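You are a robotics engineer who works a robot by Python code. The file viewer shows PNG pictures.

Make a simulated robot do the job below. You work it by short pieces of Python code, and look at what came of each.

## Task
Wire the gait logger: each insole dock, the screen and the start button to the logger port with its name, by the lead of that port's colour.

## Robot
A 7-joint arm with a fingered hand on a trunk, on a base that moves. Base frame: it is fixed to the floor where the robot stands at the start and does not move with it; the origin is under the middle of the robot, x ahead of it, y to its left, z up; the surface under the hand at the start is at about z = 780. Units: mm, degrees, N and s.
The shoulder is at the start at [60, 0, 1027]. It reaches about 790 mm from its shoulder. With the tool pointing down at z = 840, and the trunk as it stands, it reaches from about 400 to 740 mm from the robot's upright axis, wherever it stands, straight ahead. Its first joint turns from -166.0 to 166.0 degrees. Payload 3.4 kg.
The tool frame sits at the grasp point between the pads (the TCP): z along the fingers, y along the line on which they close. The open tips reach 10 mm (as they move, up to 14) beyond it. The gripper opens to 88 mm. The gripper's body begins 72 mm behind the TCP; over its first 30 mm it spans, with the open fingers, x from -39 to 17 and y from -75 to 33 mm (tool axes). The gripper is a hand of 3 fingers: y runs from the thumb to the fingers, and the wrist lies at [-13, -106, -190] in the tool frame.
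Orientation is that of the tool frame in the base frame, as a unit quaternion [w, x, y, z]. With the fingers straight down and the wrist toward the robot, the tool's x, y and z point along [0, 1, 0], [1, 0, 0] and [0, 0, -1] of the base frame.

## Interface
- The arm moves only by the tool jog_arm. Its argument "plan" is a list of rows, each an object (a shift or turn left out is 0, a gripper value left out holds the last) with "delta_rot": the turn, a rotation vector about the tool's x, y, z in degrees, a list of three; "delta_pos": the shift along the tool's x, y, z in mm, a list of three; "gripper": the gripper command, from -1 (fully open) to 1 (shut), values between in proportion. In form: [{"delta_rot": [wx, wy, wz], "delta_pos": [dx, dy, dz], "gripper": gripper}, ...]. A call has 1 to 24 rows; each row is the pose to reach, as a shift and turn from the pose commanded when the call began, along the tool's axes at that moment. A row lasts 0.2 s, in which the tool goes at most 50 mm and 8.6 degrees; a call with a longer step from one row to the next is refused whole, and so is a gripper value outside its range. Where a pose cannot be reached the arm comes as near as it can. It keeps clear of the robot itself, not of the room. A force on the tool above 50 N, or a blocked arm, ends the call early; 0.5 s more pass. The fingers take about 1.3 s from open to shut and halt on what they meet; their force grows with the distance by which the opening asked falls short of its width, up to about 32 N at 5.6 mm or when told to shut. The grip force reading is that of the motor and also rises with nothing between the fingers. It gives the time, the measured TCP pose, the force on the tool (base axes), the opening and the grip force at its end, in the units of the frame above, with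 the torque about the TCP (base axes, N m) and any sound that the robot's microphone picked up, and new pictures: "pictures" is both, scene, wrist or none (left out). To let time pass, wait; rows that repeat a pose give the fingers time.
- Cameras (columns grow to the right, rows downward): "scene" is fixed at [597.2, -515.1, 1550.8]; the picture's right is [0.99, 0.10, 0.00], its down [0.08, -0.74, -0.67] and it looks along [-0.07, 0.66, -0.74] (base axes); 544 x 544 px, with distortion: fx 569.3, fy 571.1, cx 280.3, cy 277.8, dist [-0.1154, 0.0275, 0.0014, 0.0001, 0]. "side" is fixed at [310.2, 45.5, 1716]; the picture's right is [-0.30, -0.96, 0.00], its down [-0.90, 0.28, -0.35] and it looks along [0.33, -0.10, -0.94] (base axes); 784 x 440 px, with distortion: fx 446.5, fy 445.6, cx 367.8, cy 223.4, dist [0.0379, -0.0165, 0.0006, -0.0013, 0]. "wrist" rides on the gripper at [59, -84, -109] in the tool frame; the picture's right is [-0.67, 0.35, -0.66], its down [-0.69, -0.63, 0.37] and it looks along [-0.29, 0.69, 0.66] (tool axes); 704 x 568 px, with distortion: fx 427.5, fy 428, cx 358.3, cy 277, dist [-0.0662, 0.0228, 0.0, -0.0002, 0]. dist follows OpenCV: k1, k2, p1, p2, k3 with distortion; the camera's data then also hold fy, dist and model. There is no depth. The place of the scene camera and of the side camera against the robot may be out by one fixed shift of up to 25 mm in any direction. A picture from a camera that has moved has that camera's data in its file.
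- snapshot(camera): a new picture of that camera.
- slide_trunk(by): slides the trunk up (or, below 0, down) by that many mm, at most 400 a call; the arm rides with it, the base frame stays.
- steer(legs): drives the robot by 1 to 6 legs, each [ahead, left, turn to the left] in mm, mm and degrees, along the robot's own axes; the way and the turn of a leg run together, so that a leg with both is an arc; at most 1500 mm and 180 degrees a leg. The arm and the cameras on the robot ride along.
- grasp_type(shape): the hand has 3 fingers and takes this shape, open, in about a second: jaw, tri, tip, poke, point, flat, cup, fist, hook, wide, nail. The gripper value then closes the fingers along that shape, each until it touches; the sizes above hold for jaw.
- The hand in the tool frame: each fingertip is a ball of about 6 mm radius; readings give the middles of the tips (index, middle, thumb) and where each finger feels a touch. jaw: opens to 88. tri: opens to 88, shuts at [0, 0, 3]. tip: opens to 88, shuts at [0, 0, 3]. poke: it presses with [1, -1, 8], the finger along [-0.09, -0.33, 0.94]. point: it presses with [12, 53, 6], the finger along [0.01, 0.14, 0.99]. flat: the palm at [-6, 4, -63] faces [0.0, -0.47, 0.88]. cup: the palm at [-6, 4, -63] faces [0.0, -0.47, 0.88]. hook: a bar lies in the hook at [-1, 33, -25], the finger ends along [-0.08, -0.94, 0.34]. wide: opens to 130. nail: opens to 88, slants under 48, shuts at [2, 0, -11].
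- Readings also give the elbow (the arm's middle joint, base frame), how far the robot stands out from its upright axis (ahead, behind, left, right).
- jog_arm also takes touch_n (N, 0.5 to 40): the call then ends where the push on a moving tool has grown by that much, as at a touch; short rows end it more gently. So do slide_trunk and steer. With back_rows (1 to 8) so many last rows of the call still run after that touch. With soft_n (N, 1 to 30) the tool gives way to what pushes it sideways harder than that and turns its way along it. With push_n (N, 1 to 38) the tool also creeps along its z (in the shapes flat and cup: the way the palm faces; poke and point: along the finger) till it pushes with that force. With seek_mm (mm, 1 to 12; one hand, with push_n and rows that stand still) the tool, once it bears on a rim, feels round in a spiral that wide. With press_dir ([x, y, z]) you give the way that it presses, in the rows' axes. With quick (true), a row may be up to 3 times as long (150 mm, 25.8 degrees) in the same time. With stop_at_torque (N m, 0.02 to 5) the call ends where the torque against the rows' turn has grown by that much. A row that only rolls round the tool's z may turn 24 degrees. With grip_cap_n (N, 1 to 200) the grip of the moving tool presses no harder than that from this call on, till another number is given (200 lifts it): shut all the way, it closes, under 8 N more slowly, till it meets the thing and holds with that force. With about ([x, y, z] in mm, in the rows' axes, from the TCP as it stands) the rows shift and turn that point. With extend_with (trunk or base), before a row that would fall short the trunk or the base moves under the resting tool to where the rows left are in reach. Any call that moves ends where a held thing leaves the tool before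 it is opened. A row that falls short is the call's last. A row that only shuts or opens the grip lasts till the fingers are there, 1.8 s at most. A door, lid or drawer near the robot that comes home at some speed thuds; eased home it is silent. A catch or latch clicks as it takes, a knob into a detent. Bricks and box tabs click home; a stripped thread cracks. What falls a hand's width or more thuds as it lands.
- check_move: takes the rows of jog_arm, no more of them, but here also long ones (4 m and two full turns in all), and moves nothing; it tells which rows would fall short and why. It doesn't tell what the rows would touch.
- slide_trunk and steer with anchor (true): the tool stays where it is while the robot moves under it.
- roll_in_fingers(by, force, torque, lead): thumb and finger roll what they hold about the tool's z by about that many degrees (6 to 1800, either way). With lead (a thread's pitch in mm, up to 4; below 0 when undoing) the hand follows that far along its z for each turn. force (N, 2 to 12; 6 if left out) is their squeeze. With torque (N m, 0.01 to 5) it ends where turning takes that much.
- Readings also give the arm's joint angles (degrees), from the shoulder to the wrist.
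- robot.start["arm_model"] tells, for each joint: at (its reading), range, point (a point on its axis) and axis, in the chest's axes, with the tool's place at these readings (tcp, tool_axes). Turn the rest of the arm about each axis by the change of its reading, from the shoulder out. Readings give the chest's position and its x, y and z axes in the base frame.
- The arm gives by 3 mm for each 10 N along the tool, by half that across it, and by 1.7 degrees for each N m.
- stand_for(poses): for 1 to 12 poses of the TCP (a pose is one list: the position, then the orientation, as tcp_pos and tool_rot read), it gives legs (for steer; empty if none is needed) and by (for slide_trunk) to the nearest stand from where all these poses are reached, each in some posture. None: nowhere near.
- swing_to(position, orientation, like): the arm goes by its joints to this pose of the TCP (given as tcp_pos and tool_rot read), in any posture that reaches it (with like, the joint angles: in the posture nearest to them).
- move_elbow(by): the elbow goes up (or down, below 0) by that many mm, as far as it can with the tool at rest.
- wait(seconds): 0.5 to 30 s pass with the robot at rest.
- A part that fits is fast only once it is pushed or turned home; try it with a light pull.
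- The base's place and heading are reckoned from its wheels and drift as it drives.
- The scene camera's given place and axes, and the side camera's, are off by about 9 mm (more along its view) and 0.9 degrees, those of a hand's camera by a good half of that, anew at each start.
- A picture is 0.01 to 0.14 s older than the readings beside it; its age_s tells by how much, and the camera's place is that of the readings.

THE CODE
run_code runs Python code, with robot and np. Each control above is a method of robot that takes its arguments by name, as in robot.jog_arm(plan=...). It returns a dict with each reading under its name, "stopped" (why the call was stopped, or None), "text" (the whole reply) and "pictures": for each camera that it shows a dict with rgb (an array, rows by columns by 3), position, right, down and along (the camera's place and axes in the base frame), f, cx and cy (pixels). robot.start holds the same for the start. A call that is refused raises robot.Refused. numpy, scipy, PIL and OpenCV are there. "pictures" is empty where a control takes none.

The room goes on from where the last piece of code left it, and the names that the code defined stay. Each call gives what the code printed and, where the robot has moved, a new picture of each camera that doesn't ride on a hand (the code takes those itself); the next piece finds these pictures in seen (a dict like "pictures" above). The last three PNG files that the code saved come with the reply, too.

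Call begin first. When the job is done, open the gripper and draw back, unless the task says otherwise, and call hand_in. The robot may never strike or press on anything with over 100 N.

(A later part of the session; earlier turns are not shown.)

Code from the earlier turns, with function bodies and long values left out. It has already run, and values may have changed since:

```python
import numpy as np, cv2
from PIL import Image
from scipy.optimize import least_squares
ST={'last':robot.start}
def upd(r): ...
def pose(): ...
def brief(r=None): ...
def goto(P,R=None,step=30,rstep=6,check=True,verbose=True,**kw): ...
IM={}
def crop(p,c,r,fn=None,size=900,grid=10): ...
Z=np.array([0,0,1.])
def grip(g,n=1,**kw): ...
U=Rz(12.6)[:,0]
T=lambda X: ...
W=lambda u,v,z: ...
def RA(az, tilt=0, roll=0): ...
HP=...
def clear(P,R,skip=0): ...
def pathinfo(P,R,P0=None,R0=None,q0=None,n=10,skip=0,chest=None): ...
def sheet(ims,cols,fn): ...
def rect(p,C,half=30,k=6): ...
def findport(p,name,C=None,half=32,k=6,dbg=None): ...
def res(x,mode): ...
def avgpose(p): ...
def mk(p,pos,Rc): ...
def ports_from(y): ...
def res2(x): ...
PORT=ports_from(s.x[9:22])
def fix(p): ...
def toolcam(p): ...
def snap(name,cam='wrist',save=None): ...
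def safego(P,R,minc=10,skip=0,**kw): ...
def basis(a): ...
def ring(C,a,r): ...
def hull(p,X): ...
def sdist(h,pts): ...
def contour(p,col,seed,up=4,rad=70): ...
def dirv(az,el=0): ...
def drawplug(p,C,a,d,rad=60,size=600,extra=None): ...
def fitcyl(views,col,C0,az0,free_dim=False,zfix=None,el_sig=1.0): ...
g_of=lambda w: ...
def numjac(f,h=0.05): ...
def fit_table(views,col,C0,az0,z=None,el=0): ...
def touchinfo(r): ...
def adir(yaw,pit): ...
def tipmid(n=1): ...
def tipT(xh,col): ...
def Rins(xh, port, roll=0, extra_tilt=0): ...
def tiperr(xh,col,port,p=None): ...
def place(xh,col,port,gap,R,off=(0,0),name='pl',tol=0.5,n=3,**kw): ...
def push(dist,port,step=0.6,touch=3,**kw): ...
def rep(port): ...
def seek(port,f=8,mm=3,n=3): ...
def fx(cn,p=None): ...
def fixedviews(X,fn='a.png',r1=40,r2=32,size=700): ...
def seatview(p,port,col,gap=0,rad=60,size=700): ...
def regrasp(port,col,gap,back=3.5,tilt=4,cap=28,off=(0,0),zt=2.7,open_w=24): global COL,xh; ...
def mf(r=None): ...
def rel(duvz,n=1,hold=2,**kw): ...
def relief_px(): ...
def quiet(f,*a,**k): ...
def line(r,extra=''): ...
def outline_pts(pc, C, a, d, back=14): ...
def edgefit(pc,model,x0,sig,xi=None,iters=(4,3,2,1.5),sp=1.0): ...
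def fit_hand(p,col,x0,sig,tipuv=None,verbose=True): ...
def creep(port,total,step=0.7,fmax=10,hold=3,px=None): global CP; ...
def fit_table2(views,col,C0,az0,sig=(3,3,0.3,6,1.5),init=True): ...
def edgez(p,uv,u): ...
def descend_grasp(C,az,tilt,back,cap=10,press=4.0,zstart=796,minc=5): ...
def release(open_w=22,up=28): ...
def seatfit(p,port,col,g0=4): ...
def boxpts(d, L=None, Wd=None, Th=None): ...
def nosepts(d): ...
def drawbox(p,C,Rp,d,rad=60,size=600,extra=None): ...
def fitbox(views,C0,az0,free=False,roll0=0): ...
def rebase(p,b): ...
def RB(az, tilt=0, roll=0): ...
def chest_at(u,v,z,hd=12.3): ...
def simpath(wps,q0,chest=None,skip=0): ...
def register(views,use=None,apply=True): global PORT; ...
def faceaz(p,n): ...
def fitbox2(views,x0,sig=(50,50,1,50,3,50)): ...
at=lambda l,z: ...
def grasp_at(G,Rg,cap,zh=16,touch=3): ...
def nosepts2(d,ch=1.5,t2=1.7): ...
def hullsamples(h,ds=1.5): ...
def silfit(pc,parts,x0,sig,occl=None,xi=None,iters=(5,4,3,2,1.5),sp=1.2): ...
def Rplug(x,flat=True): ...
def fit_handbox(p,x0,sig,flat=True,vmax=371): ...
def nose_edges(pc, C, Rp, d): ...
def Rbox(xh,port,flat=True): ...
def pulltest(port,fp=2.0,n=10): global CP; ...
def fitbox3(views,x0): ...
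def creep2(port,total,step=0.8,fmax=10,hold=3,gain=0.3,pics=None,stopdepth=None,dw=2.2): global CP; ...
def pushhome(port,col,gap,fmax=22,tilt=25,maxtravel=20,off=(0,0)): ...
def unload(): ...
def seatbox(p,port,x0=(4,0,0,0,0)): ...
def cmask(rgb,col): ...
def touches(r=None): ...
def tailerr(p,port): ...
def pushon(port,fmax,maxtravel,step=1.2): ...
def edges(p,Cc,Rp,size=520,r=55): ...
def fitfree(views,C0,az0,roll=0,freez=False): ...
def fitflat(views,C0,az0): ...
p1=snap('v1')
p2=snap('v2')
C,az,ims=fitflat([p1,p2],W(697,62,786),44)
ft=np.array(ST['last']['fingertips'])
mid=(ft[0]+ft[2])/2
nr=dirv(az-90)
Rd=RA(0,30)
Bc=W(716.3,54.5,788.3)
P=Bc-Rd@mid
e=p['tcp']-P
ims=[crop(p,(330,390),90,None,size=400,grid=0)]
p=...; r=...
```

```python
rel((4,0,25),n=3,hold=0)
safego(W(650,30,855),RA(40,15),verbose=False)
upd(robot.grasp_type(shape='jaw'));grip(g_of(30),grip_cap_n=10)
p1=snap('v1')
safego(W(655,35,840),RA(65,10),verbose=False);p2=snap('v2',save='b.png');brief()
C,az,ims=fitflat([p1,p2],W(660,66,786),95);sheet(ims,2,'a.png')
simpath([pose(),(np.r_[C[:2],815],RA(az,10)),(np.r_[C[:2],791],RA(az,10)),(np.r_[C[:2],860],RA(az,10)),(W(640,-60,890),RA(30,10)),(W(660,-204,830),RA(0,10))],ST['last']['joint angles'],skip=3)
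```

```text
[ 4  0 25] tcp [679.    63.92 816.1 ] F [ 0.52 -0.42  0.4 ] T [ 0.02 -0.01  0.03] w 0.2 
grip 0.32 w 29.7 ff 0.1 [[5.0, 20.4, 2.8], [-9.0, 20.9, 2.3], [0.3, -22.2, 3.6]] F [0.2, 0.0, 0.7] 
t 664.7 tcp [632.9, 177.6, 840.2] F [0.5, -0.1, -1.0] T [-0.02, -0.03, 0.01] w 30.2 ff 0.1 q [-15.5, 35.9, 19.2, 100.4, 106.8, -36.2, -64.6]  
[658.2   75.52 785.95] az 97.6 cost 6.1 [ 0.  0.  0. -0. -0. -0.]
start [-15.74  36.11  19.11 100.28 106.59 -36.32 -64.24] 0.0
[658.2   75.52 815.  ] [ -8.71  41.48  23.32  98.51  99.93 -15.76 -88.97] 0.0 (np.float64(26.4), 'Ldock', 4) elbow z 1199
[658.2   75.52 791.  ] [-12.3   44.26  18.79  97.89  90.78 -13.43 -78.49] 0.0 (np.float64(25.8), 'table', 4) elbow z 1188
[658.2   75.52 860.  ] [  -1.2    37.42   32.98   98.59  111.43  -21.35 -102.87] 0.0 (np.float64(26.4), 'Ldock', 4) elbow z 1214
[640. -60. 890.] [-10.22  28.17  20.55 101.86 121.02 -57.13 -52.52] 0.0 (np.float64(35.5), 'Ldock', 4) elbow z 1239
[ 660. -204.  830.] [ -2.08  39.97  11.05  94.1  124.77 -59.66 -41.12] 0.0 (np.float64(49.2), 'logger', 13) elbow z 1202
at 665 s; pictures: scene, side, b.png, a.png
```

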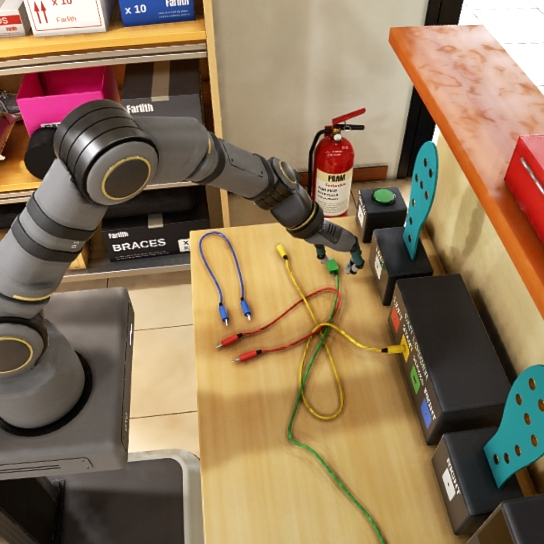

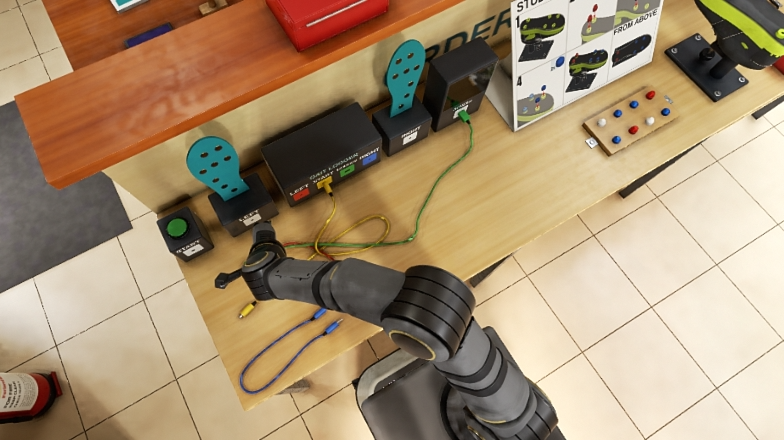

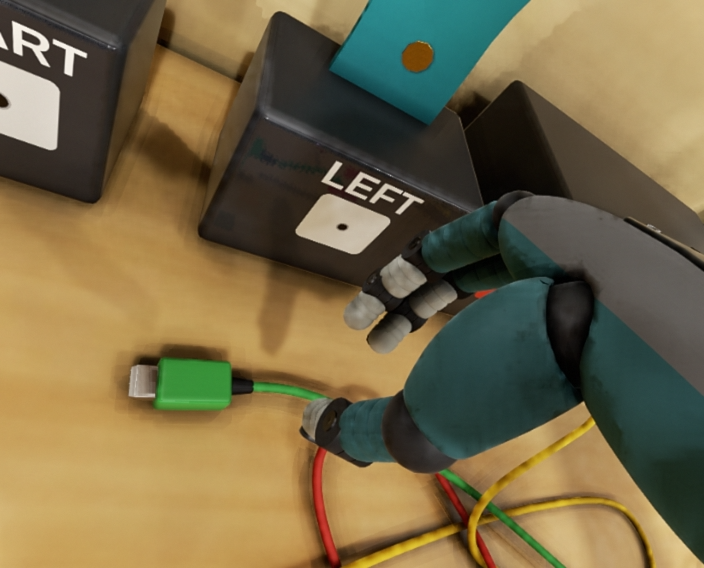

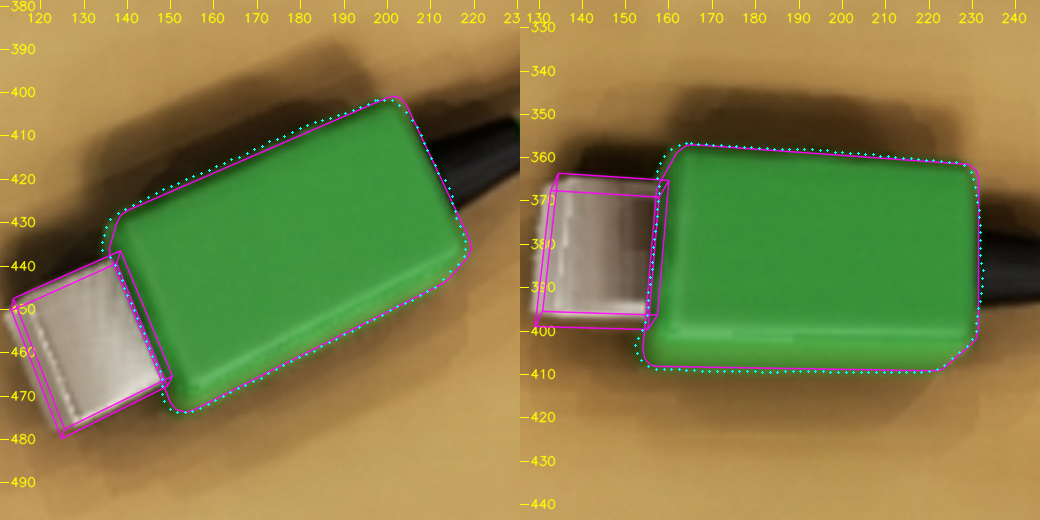

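```python
safego(np.r_[C[:2],830],RA(az,7),verbose=False);brief()
p3=snap('v3')
r=descend_grasp(C,az,7,1.5,cap=12,press=3.0,zstart=799)
p=snap('g2');crop(p,(320,350),100,'a.png',size=700)
Pg,Rg=p['tcp'],p['Rt'];print('plug in tool',Rg.T@(C-Pg),'tipmid',tipmid())
```

```text
t 666.5 tcp [625.7, 216.9, 830.6] F [0.4, -0.4, -0.7] T [0.0, 0.0, -0.01] w 30.2 ff 0.0 q [-8.9, 39.9, 24.5, 97.7, 106.6, -19.8, -96.6]  
clear (np.float64(25.8), 'table', 4)
xy err [ 0.49 -0.02  0.  ]
z 791.1 [-0.3, -0.2, 0.2] True
    touch: [-, [-13.6, 19.2, 8.9], -]
grip 1 w 14.6 ff 11.8 [[4.4, 12.4, 3.4], [-8.8, 13.0, 3.1], [-0.7, -12.2, 1.8]] F [0.2, 0.0, -0.3] 
    touch: [[5.3, 10.0, 2.9], [-9.9, 10.1, 4.6], [-0.1, -8.2, 1.0]]
plug in tool [ 2.4  -0.44  5.71] tipmid 0.20800000000000063
at 673 s; pictures: scene, side, a.png
```

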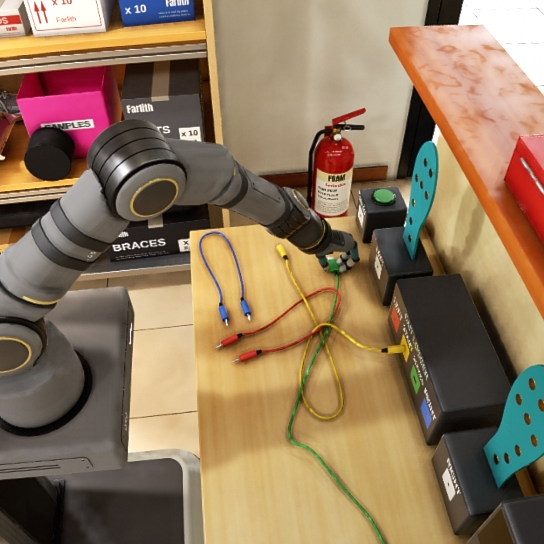

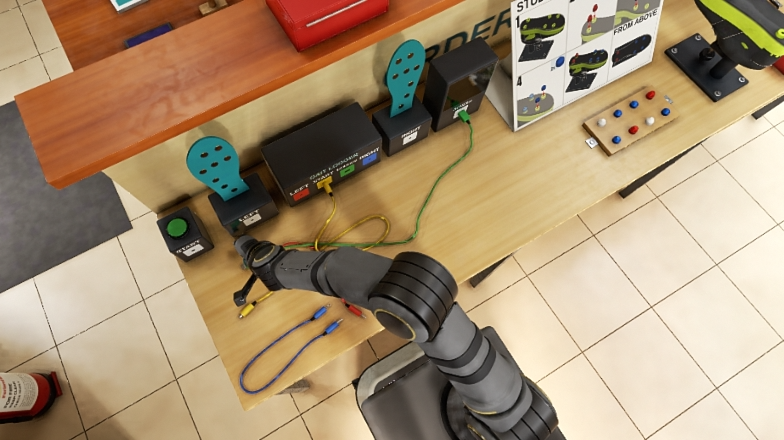

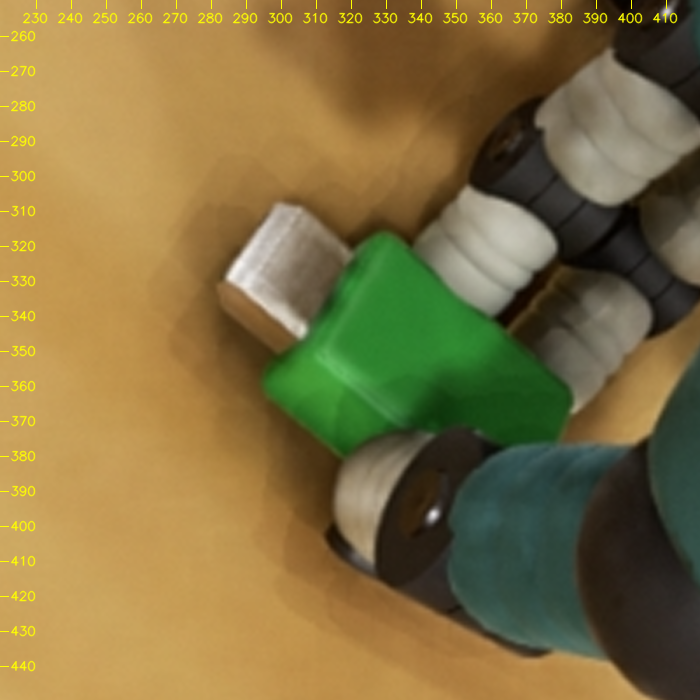

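```python
grip(g_of(22))
Rn=RA(az,4,-2);P,_=pose()
goto(np.r_[(C-dirv(az)*1.7)[:2],791.5],Rn,verbose=False,step=2,rstep=1)
for i in range(8):
    r=rel((0,0,-0.6),n=1,hold=3)
    if mf(r)[2]>3.5:break
r=grip(1,grip_cap_n=12);touchinfo(r)
p=snap('g2');crop(p,(320,350),100,'a.png',size=700)
Pg,Rg=p['tcp'],p['Rt'];print(T(Pg),'plug in tool',Rg.T@(C-Pg),'tipmid',tipmid())
```

```text
grip 0.5 w 20.3 ff 0.0 [[4.8, 16.1, 3.7], [-9.2, 17.9, 3.6], [-0.2, -15.9, 2.9]] F [0.0, -0.2, 0.3] 
[ 0.   0.  -0.6] tcp [657.57  74.86 790.8 ] F [ 0.29 -0.58  0.54] T [0.02 0.01 0.03] w 20.2 
[ 0.   0.  -0.6] tcp [657.28  74.51 790.5 ] F [-0.04  0.3   0.96] T [-0.01  0.    0.03] w 21.1 
    touch: [-, -, [2.0, -20.6, 10.3]]
[ 0.   0.  -0.6] tcp [657.6   74.54 791.6 ] F [ 0.54 -0.04  3.23] T [-0.01  0.01  0.02] w 22.1 
    touch: [-, -, [2.6, -19.9, 9.7]]
[ 0.   0.  -0.6] tcp [657.67  74.43 792.  ] F [0.74 0.04 3.87] T [0.04 0.02 0.  ] w 21.0 
    touch: [-, -, [1.5, -19.9, 9.9]]
grip 1 w 12.7 ff 11.8 [[5.4, 10.7, 3.0], [-8.8, 10.9, 3.0], [0.3, -14.0, 1.7]] F [-0.6, -1.1, 3.5] 
    touch: [[4.9, 7.8, 3.2], [-9.5, 7.9, 4.3], [1.6, -12.0, 3.9]]
[655.64  73.54 789.77] plug in tool [1.34 2.69 4.  ] tipmid -1.614
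at 681 s; pictures: scene, side, a.png
```

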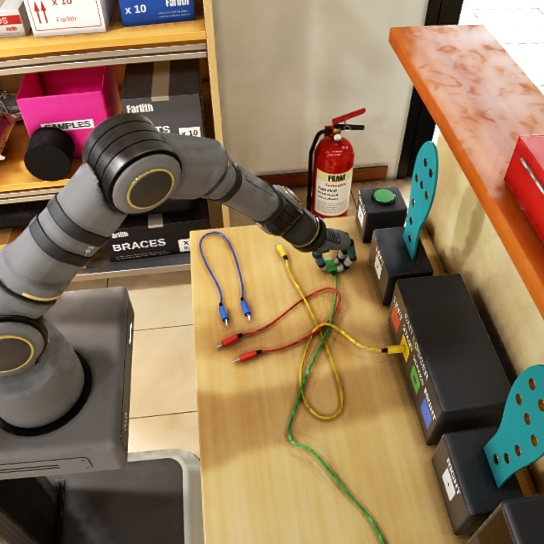

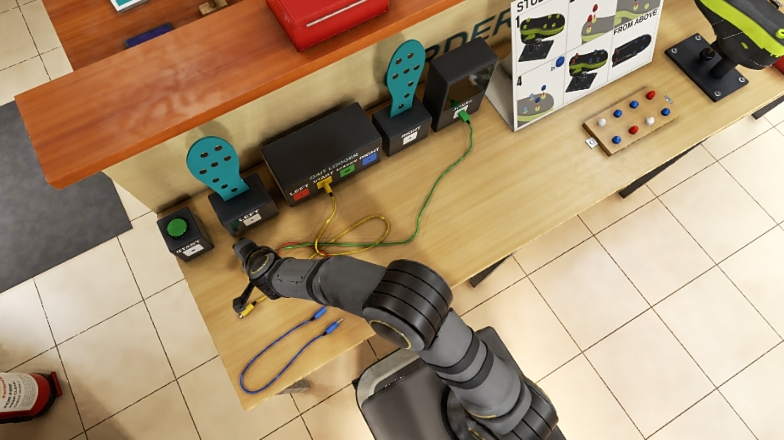

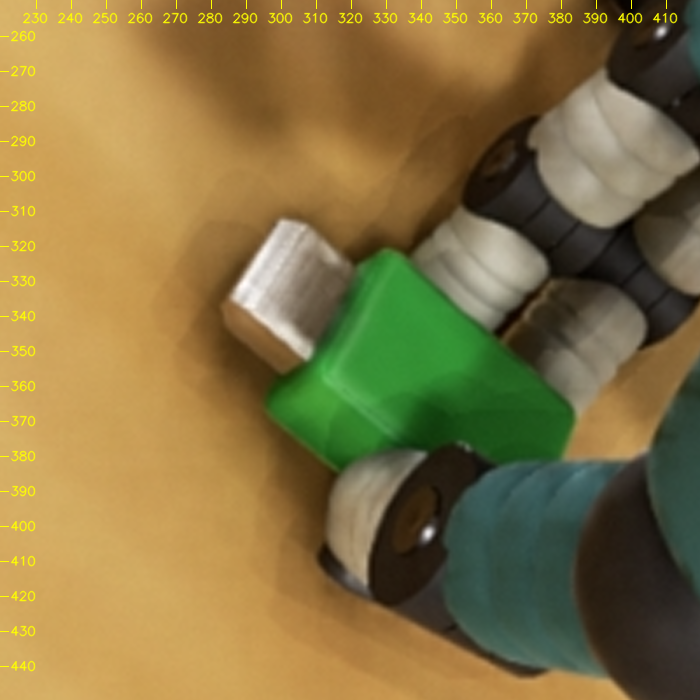

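```python
COL='grn'
def pickangles(Rg,az):
    a=Rg.T@dirv(az);rt=Rg.T@np.cross(dirv(az),Z)
    f=lambda x:np.r_[Rplug(np.r_[0,0,0,x])[:,0]-a,Rplug(np.r_[0,0,0,x])[:,2]-rt]
    return least_squares(f,[0,5,0]).x
ang=pickangles(Rg,az);print(ang)
x0=[2.4,tipmid(),4.0,ang[0],ang[1],ang[2]]
xh,im0=fit_handbox(p,x0,[3,0.5,1,2,2,0.5])
rel((0,0,8),n=4,hold=1);rel((0,-5,25),n=4,hold=1)
p=snap('h1');x0[1]=tipmid()
xh,im=fit_handbox(p,x0,[3,0.4,2,1.5,5,0.5]);sheet([im0,im],2,'a.png')
```

```text
[0.28 3.94 1.83]
centre [ 1.96 -1.86  3.42] yaw,pitch,roll [-0.25  3.46  1.77] tip [24.57 -1.96  4.79] n 130 med 0.24 sg [0.22 0.4  0.51 0.7  0.96 0.5 ]
[0 0 8] tcp [658.28  73.47 797.  ] F [-0.18 -0.37 -0.4 ] T [-0.03  0.01 -0.02] w 12.3 
    touch: [[5.9, 7.5, 2.8], [-8.5, 8.5, 2.4], [0.1, -10.2, 2.8]]
[ 0 -5 25] tcp [658.09  69.41 821.3 ] F [-0.55 -0.18 -0.3 ] T [-0.01  0.    0.  ] w 12.3 
    touch: [[5.7, 6.3, 2.8], [-9.2, 7.5, 3.3], [0.1, -11.2, 2.4]]
centre [ 2.25 -1.72  3.84] yaw,pitch,roll [-1.32  2.48  1.79] tip [24.87 -2.25  4.82] n 130 med 0.26 sg [0.24 0.43 0.54 0.77 1.07 0.5 ]
at 683 s; pictures: scene, side, a.png
```

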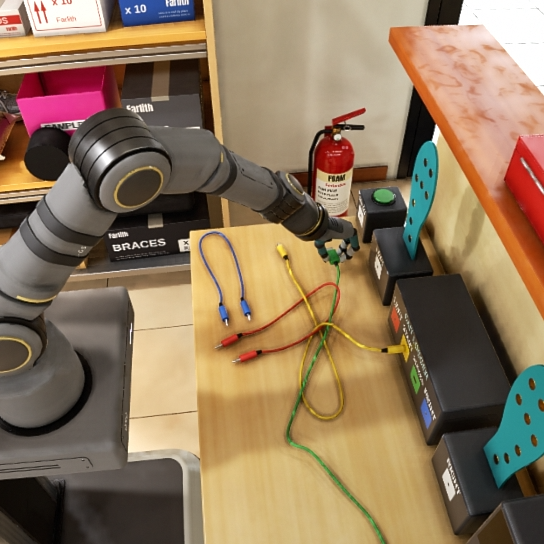

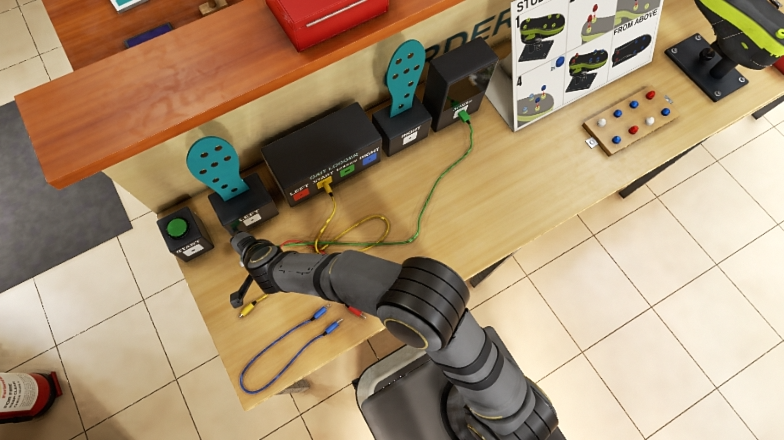

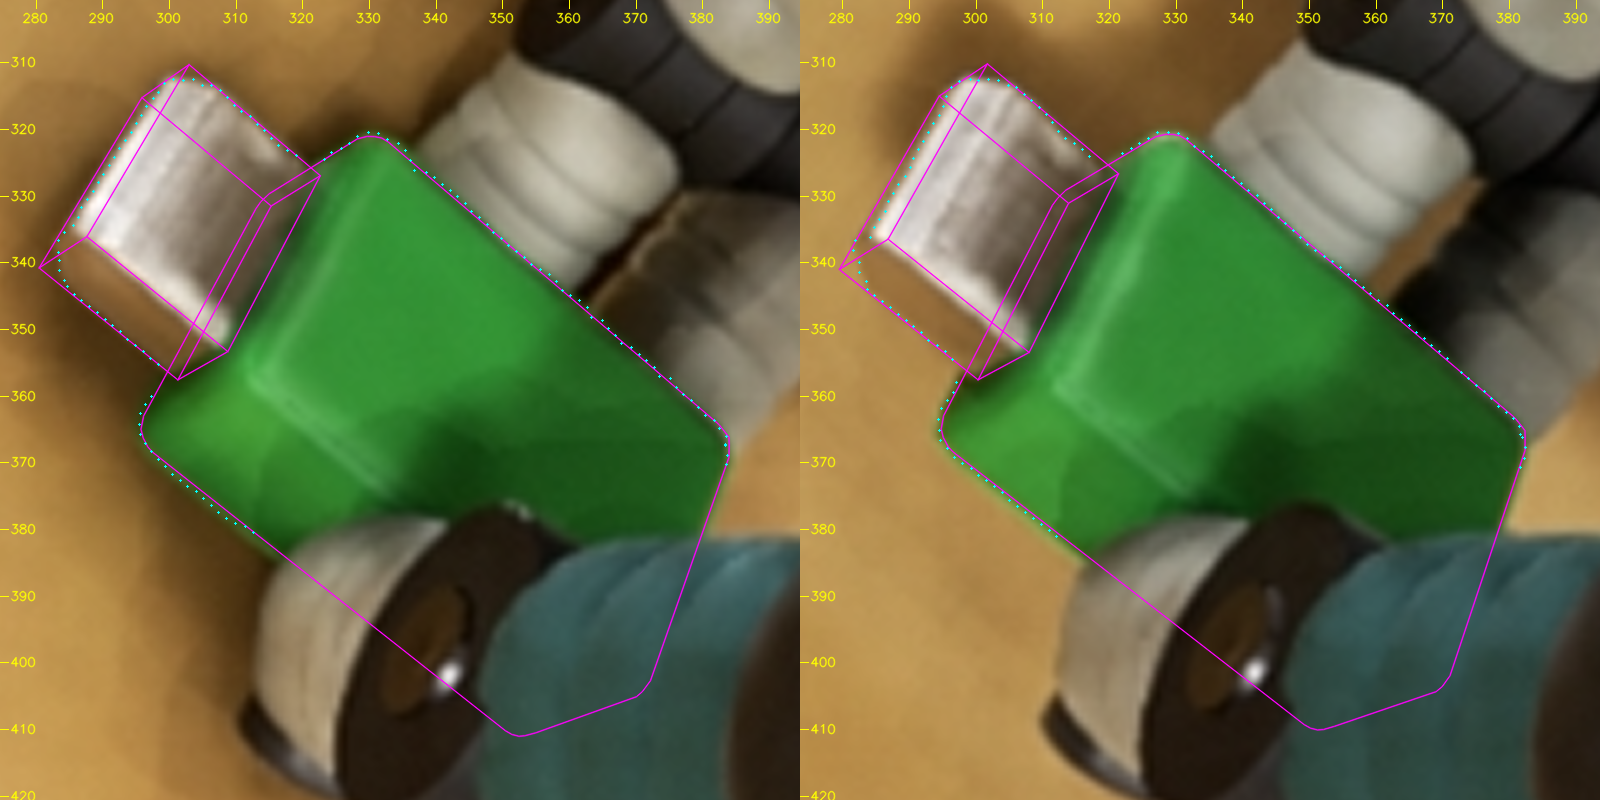

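```python
ims=[]
for P,R in [(W(655,30,870),RA(75,3)),(W(650,-40,905),RA(40,3)),(W(650,-120,905),RA(10,3)),(W(655,-195,870),RA(0,3))]:
    r=safego(P,R,verbose=False,step=12,rstep=4);print(T(np.array(r['tcp_pos'])),mf(r),r['gripper_width'])
    a=fx('scene');ims.append(crop(a,(320,340),120,None,size=500,grid=0))
    if np.abs(mf(r)).max()>3:break
sheet(ims,2,'a.png');p=snap('h2',save='b.png');x0[1]=tipmid()
xh,im=fit_handbox(p,x0,[3,0.4,2,1.5,5,0.5])
```

```text
[654.16  28.9  869.1 ] [ 0.18 -0.55  0.2 ] 12.3
[648.54 -40.24 906.  ] [ 0.03 -0.31 -0.3 ] 12.9
[ 651.73 -119.04  903.9 ] [-0.11  0.43  0.2 ] 13.5
[ 654.72 -194.61  870.4 ] [ 0.39 -0.09  0.4 ] 12.7
centre [ 1.54 -1.22  4.42] yaw,pitch,roll [1.29 4.12 1.97] tip [24.13 -0.71  6.05] n 122 med 0.28 sg [0.19 0.32 0.42 0.85 1.15 0.56]
at 695 s; pictures: scene, side, a.png, b.png
```

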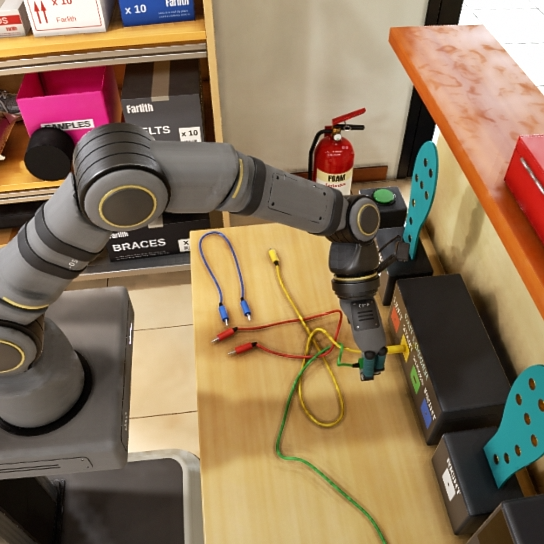

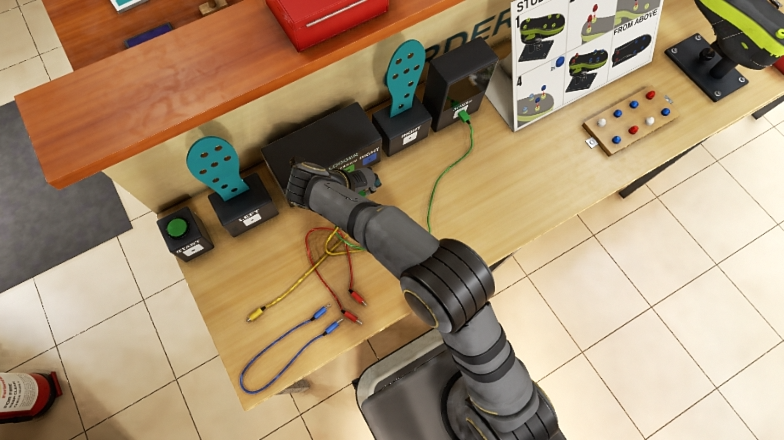

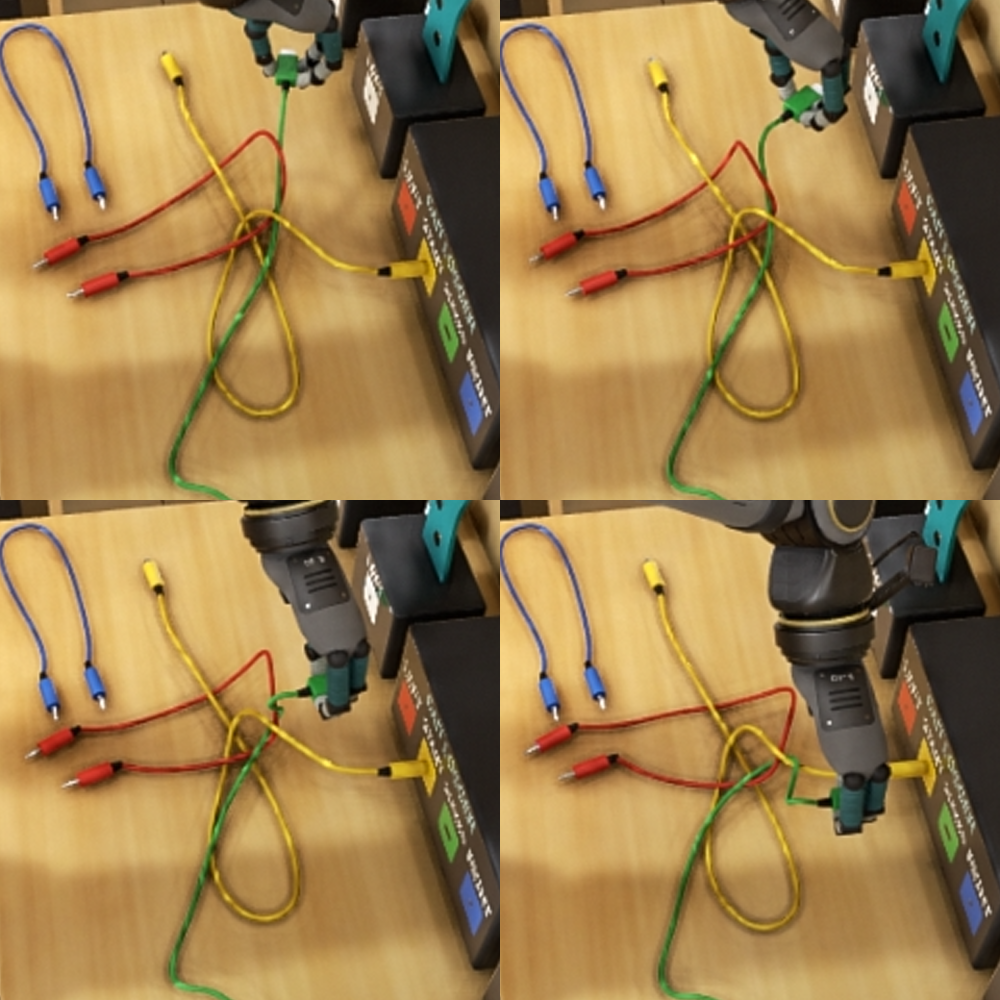

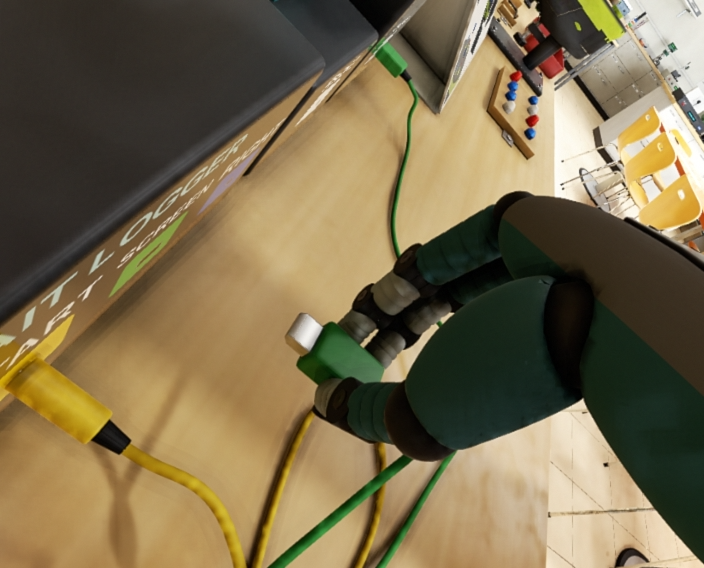

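```python
vs=[]
for P,R in [(W(640,-200,850),RA(15,22)),(W(630,-215,835),RA(35,15)),(W(655,-205,835),RA(30,28))]:
    r=safego(P,R,verbose=False,step=12,rstep=4);print(mf(r),r['gripper_width']);vs.append(snap('r'))
register(vs,use=['grn','blu','red'],apply=False)
ims=[]
for p in vs:
    f=findport(p,'grn');print(None if f is None else (T(f['X']-PORT['grn']),f['off'],f['A']))
    im=rect(p,PORT['grn'],25,10);cv2.drawMarker(im,(250,250),(255,0,255),0,16);ims.append(im)
sheet(ims,3,'a.png');Image.fromarray(vs[1]['rgb']).save('b.png')
```

```text
[-0.72  0.47 -0.1 ] 12.8
[-0.21  0.46  0.2 ] 12.8
[ 0.53  1.01 -0.7 ] 11.7
shift [0.49 0.04 0.04] turn -0.07 obs ['grn', 'grn', 'blu', 'grn', 'blu'] res [ 0.   0.1  0.  -0.1 -0.1 -0.1  0.1 -0.1 -0.   0.1]
(array([-0.  ,  0.65,  1.36]), array([0.19, 0.45]), 1091.7083333333333)
(array([ 0.  ,  0.05, -0.04]), array([0.13, 0.32]), 1117.736111111111)
(array([0.  , 0.55, 0.77]), array([0.19, 0.43]), 1096.611111111111)
at 703 s; pictures: scene, side, a.png, b.png
```

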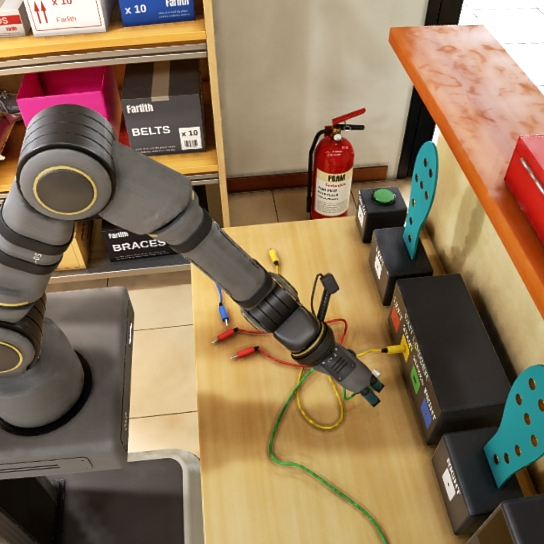

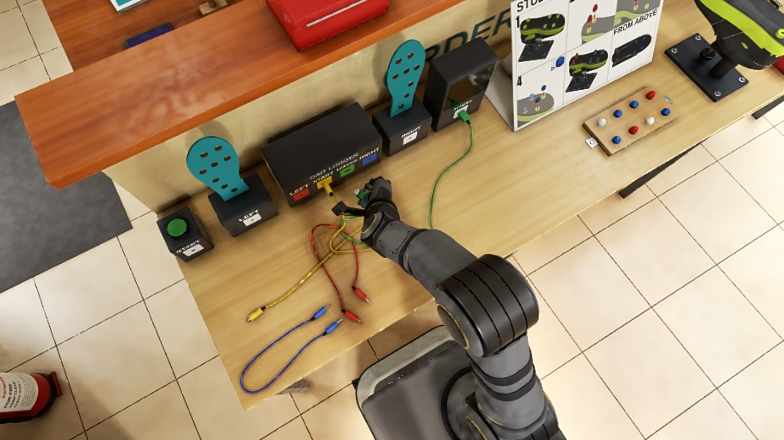

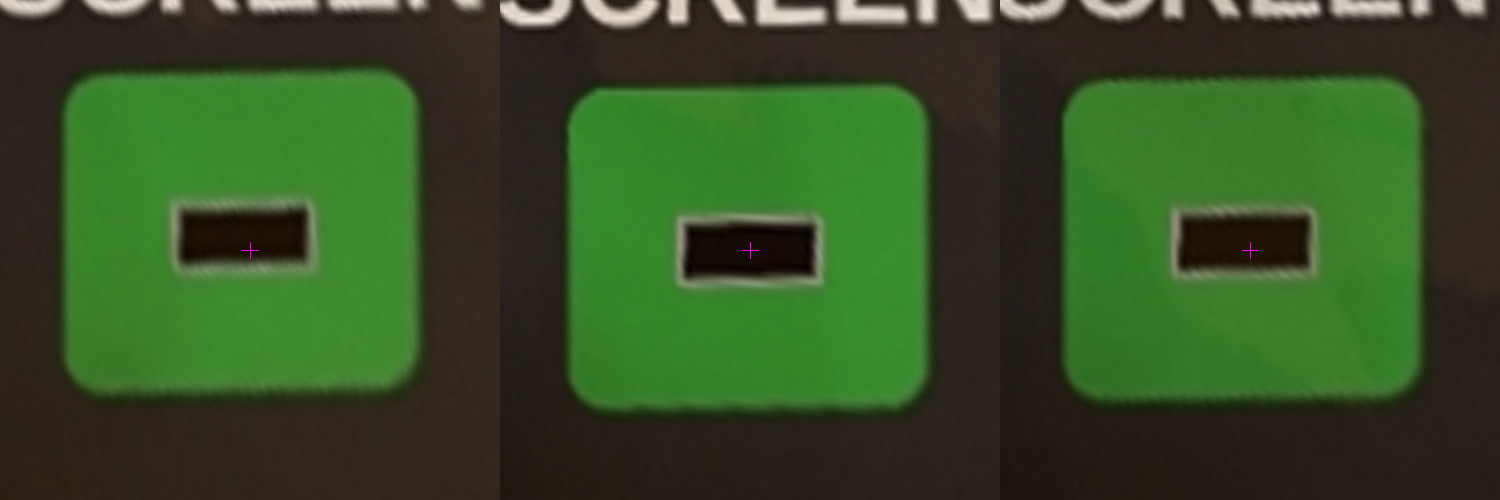

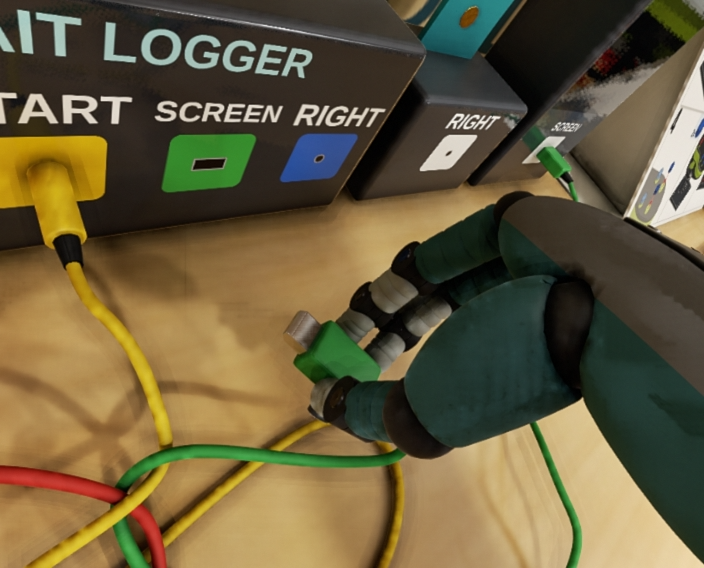

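```python
port='grn'
R=Rbox(xh,port);print(clear(PORT[port]-R@tipT(xh,COL)+U*5,R,skip=3))
p=place(xh,COL,port,55,R,n=1,step=10,rstep=4)
xs=[];ims=[]
for i in range(2):
    p=snap('h3');x0[1]=tipmid()
    x,im=fit_handbox(p,x0,[3,0.4,2,1.5,5,0.5]);xs.append(x);ims.append(im)
    if i==0: rel((8,0,0),n=2,hold=2)
xh=np.mean(xs,0);sheet(ims,2,'a.png');Image.fromarray(p['rgb']).save('b.png')
```

```text
(np.float64(-0.4), 'logger', 3)
  tip off (u,v,z) [-0.88 -1.2  -0.92] rot off 0.3
centre [ 2.46 -2.56  3.26] yaw,pitch,roll [0.15 2.77 2.01] tip [25.08 -2.5   4.35] n 131 med 0.24 sg [0.22 0.39 0.52 0.73 1.03 0.61]
[8 0 0] tcp [ 658.92 -205.59  828.6 ] F [ 0.18  0.53 -0.44] T [0.01 0.01 0.  ] w 12.1 
    touch: [[6.4, 7.8, 3.3], [-8.9, 7.2, 3.2], [-0.2, -10.8, 3.3]]
centre [ 2.81 -2.8   2.9 ] yaw,pitch,roll [0.5  4.15 1.96] tip [25.4  -2.61  4.53] n 134 med 0.25 sg [0.18 0.32 0.43 0.77 1.11 0.55]
at 707 s; pictures: scene, side, a.png, b.png
```

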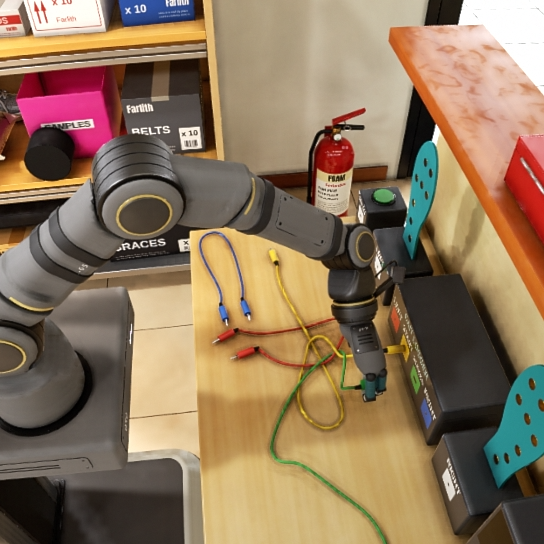

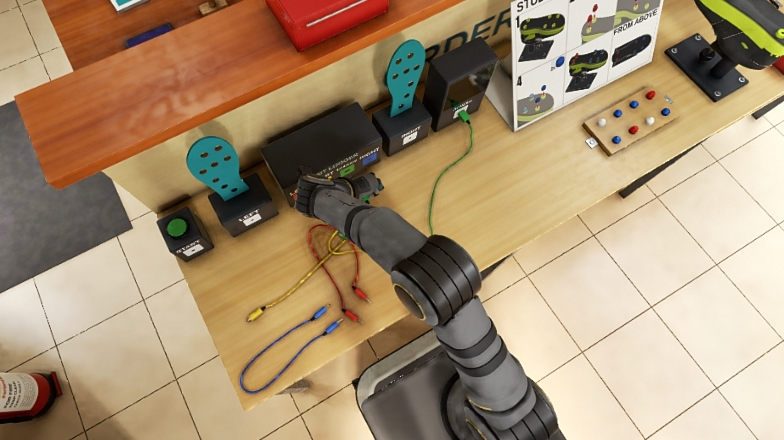

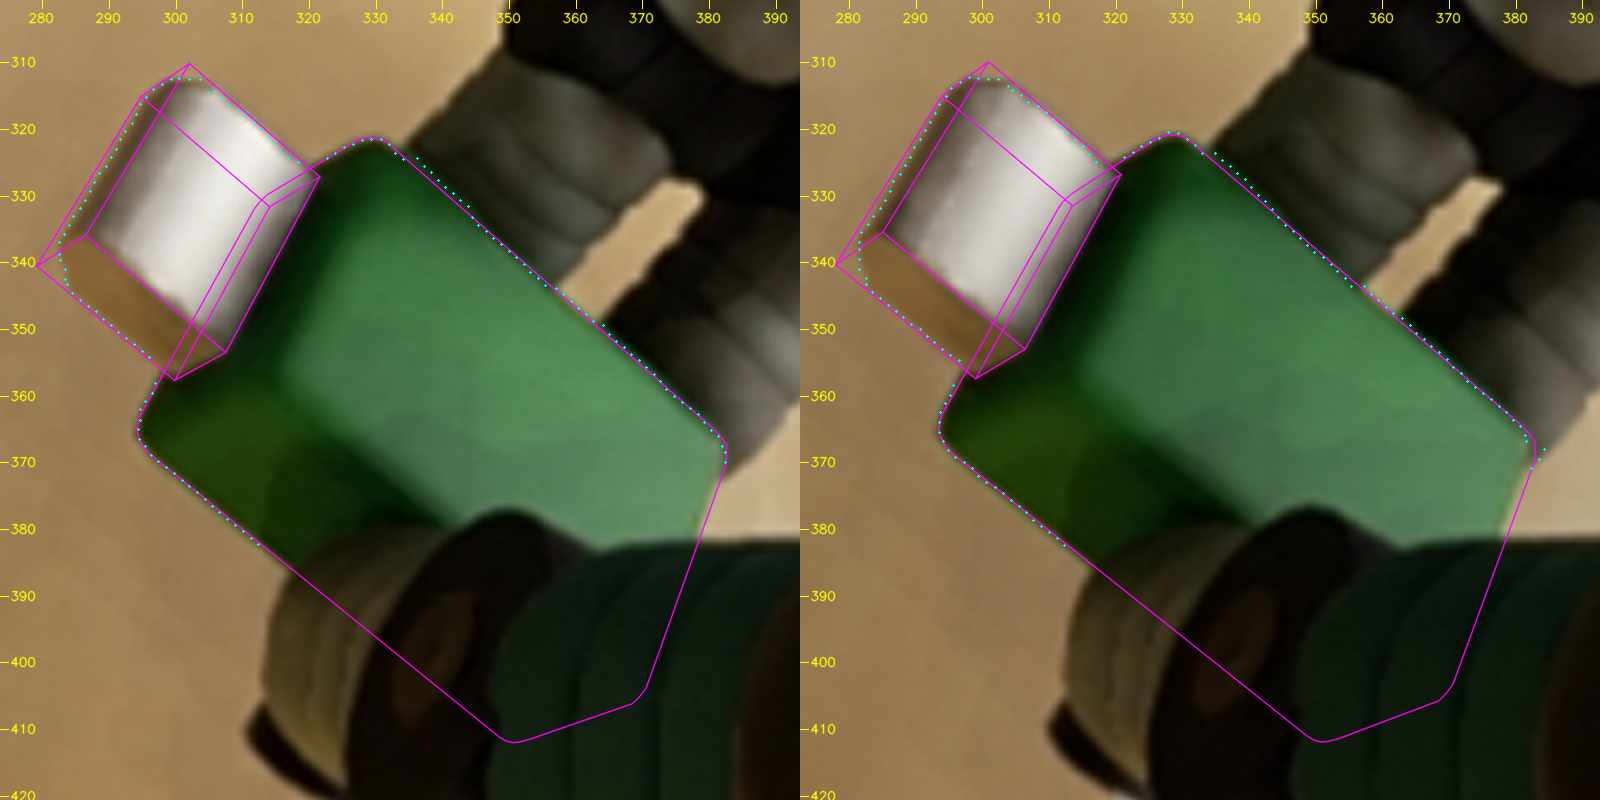

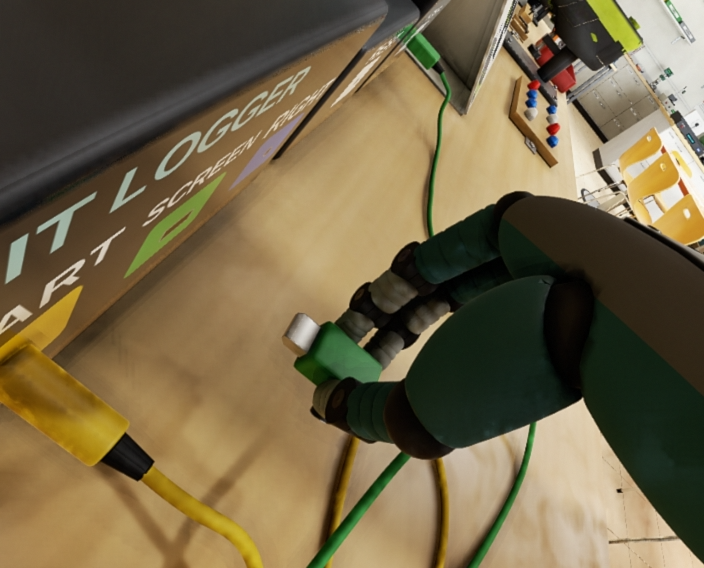

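```python
x0[1]=-1.9
xh=np.mean([fit_handbox(IM[n],x0,[3,0.05,2,1.0,5,0.3])[0] for n in('h2','h3')],0)
R=Rbox(xh,port)
p=place(xh,COL,port,10,R,n=1,step=8,rstep=4)
p=place(xh,COL,port,2.5,R,n=4,tol=0.5,step=3)
r=creep2(port,9.6,step=0.8,fmax=8)
fixedviews(PORT[port]-U*15,r1=28,r2=24)
```

```text
centre [ 1.89 -1.9   3.56] yaw,pitch,roll [0.9  3.29 1.92] tip [24.5  -1.54  4.87] n 120 med 0.26 sg [0.11 0.05 0.13 0.82 1.1  0.35]
centre [ 2.42 -1.9   4.06] yaw,pitch,roll [0.18 4.1  1.84] tip [25.01 -1.83  5.68] n 132 med 0.25 sg [0.11 0.05 0.12 0.71 1.01 0.3 ]
  tip off (u,v,z) [ 0.68 -0.29  1.68] rot off 0.4
  tip off (u,v,z) [-0.87  1.27 -0.43] rot off 0.4
  tip off (u,v,z) [ 0.64  0.38 -0.44] rot off 0.5
  tip off (u,v,z) [ 1.   -0.2   0.39] rot off 0.6
tip [-1.12 -0.03  0.57] F [-0.17  0.26  0.04] w 11.4 [-0.01  0.    0.02] 
tip [-0.57 -0.77 -0.03] F [ 0.07  0.22 -0.19] w 12.7 [ 0.01 -0.01  0.01] 
tip [ 0.53 -0.91 -1.03] F [-0.33 -0.03 -0.15] w 12.7 [0. 0. 0.] 
tip [1.88 0.12 1.27] F [-0.6  -0.53 -0.53] w 12.7 [ 0.02  0.03 -0.01] 
tip [ 2.16 -1.38  0.87] F [-1.62 -0.1  -0.18] w 12.7 [0.02 0.02 0.01] 
tip [ 2.62 -1.17  0.47] F [-2.28 -0.49 -0.16] w 12.7 [0.   0.01 0.02] 
tip [ 2.74 -1.09  0.57] F [-2.43 -0.72 -0.32] w 12.7 [-0.   -0.02 -0.01] 
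tip [ 3.37 -0.16  0.33] F [-3.34  0.46  0.  ] w 12.5 [0.01 0.04 0.04] 
tip [ 3.92  0.03 -0.17] F [-4.49 -0.48  0.14] w 12.5 [-0.01 -0.02  0.03] 
tip [ 4.21 -0.96  0.63] F [-4.6  -0.29  0.21] w 12.5 [-0.   -0.01 -0.02] 
tip [ 4.75 -2.21 -0.17] F [-5.92 -0.9  -0.1 ] w 12.5 [-0.03 -0.   -0.03] 
tip [ 4.86 -2.64 -0.47] F [-6.27  0.2   0.22] w 11.4 [-0.03  0.01  0.06]
at 721 s; pictures: scene, side, a.png
```

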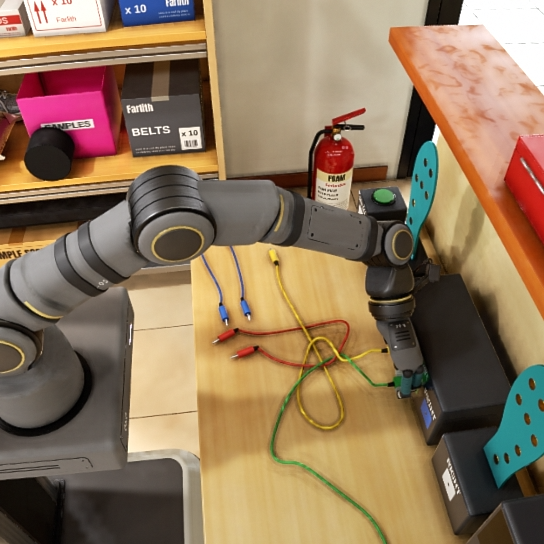

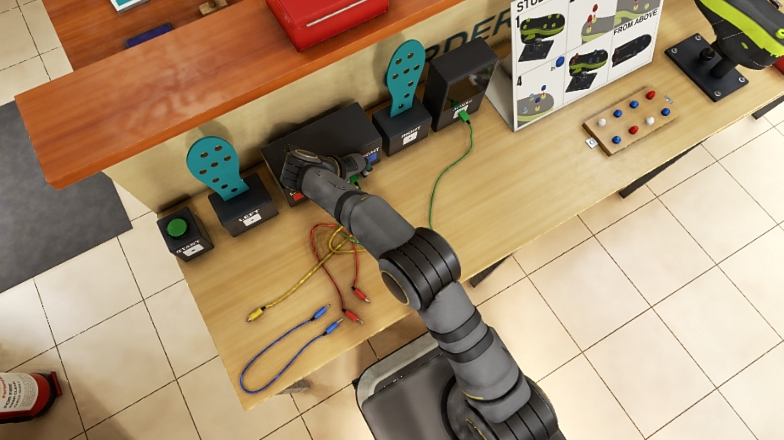

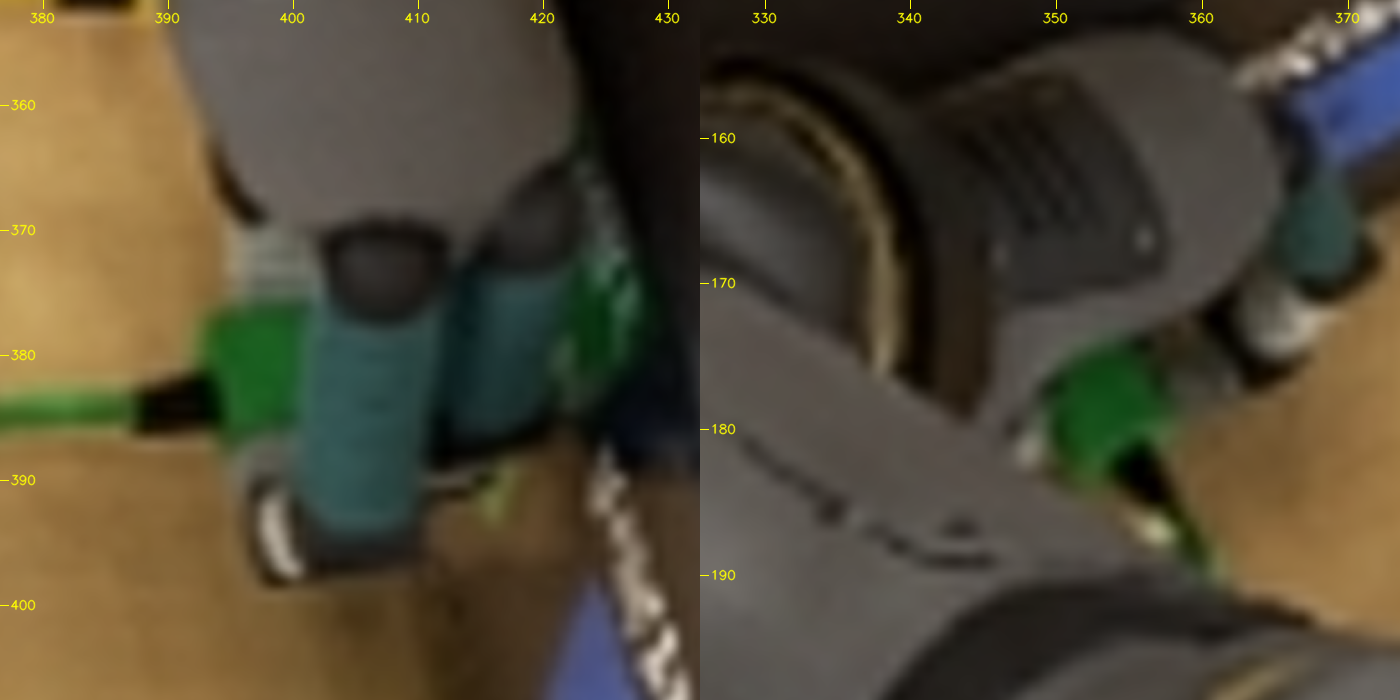

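```python
r=creep2(port,4.8,step=0.8,fmax=8.8);touchinfo(r)
print('pull');print(pulltest(port,2.0))
```

```text
tip [ 5.36 -0.4  -0.17] F [-7.66 -0.45  0.3 ] w 11.8 [-0.03  0.01  0.01] 
tip [ 5.67 -0.37  0.28] F [-8.94 -0.47  0.53] w 11.8 [0.02 0.05 0.  ] 
    touch: [[4.5, 7.4, 3.6], [-11.0, 7.1, 2.6], [-1.4, -10.5, 3.2]]
pull
tip [5.16 0.06 0.03] F [-5.96 -0.34  0.6 ] w 11.9  
tip [ 5.76  0.08 -1.57] F [-2.37  0.72  0.47] w 11.9  
tip [ 4.01 -0.45 -1.52] F [1.06 1.57 0.46] w 11.9  
tip [ 3.64 -0.27 -1.03] F [ 2.23  1.49 -0.46] w 11.8  
True
at 727 s; pictures: scene, side
```

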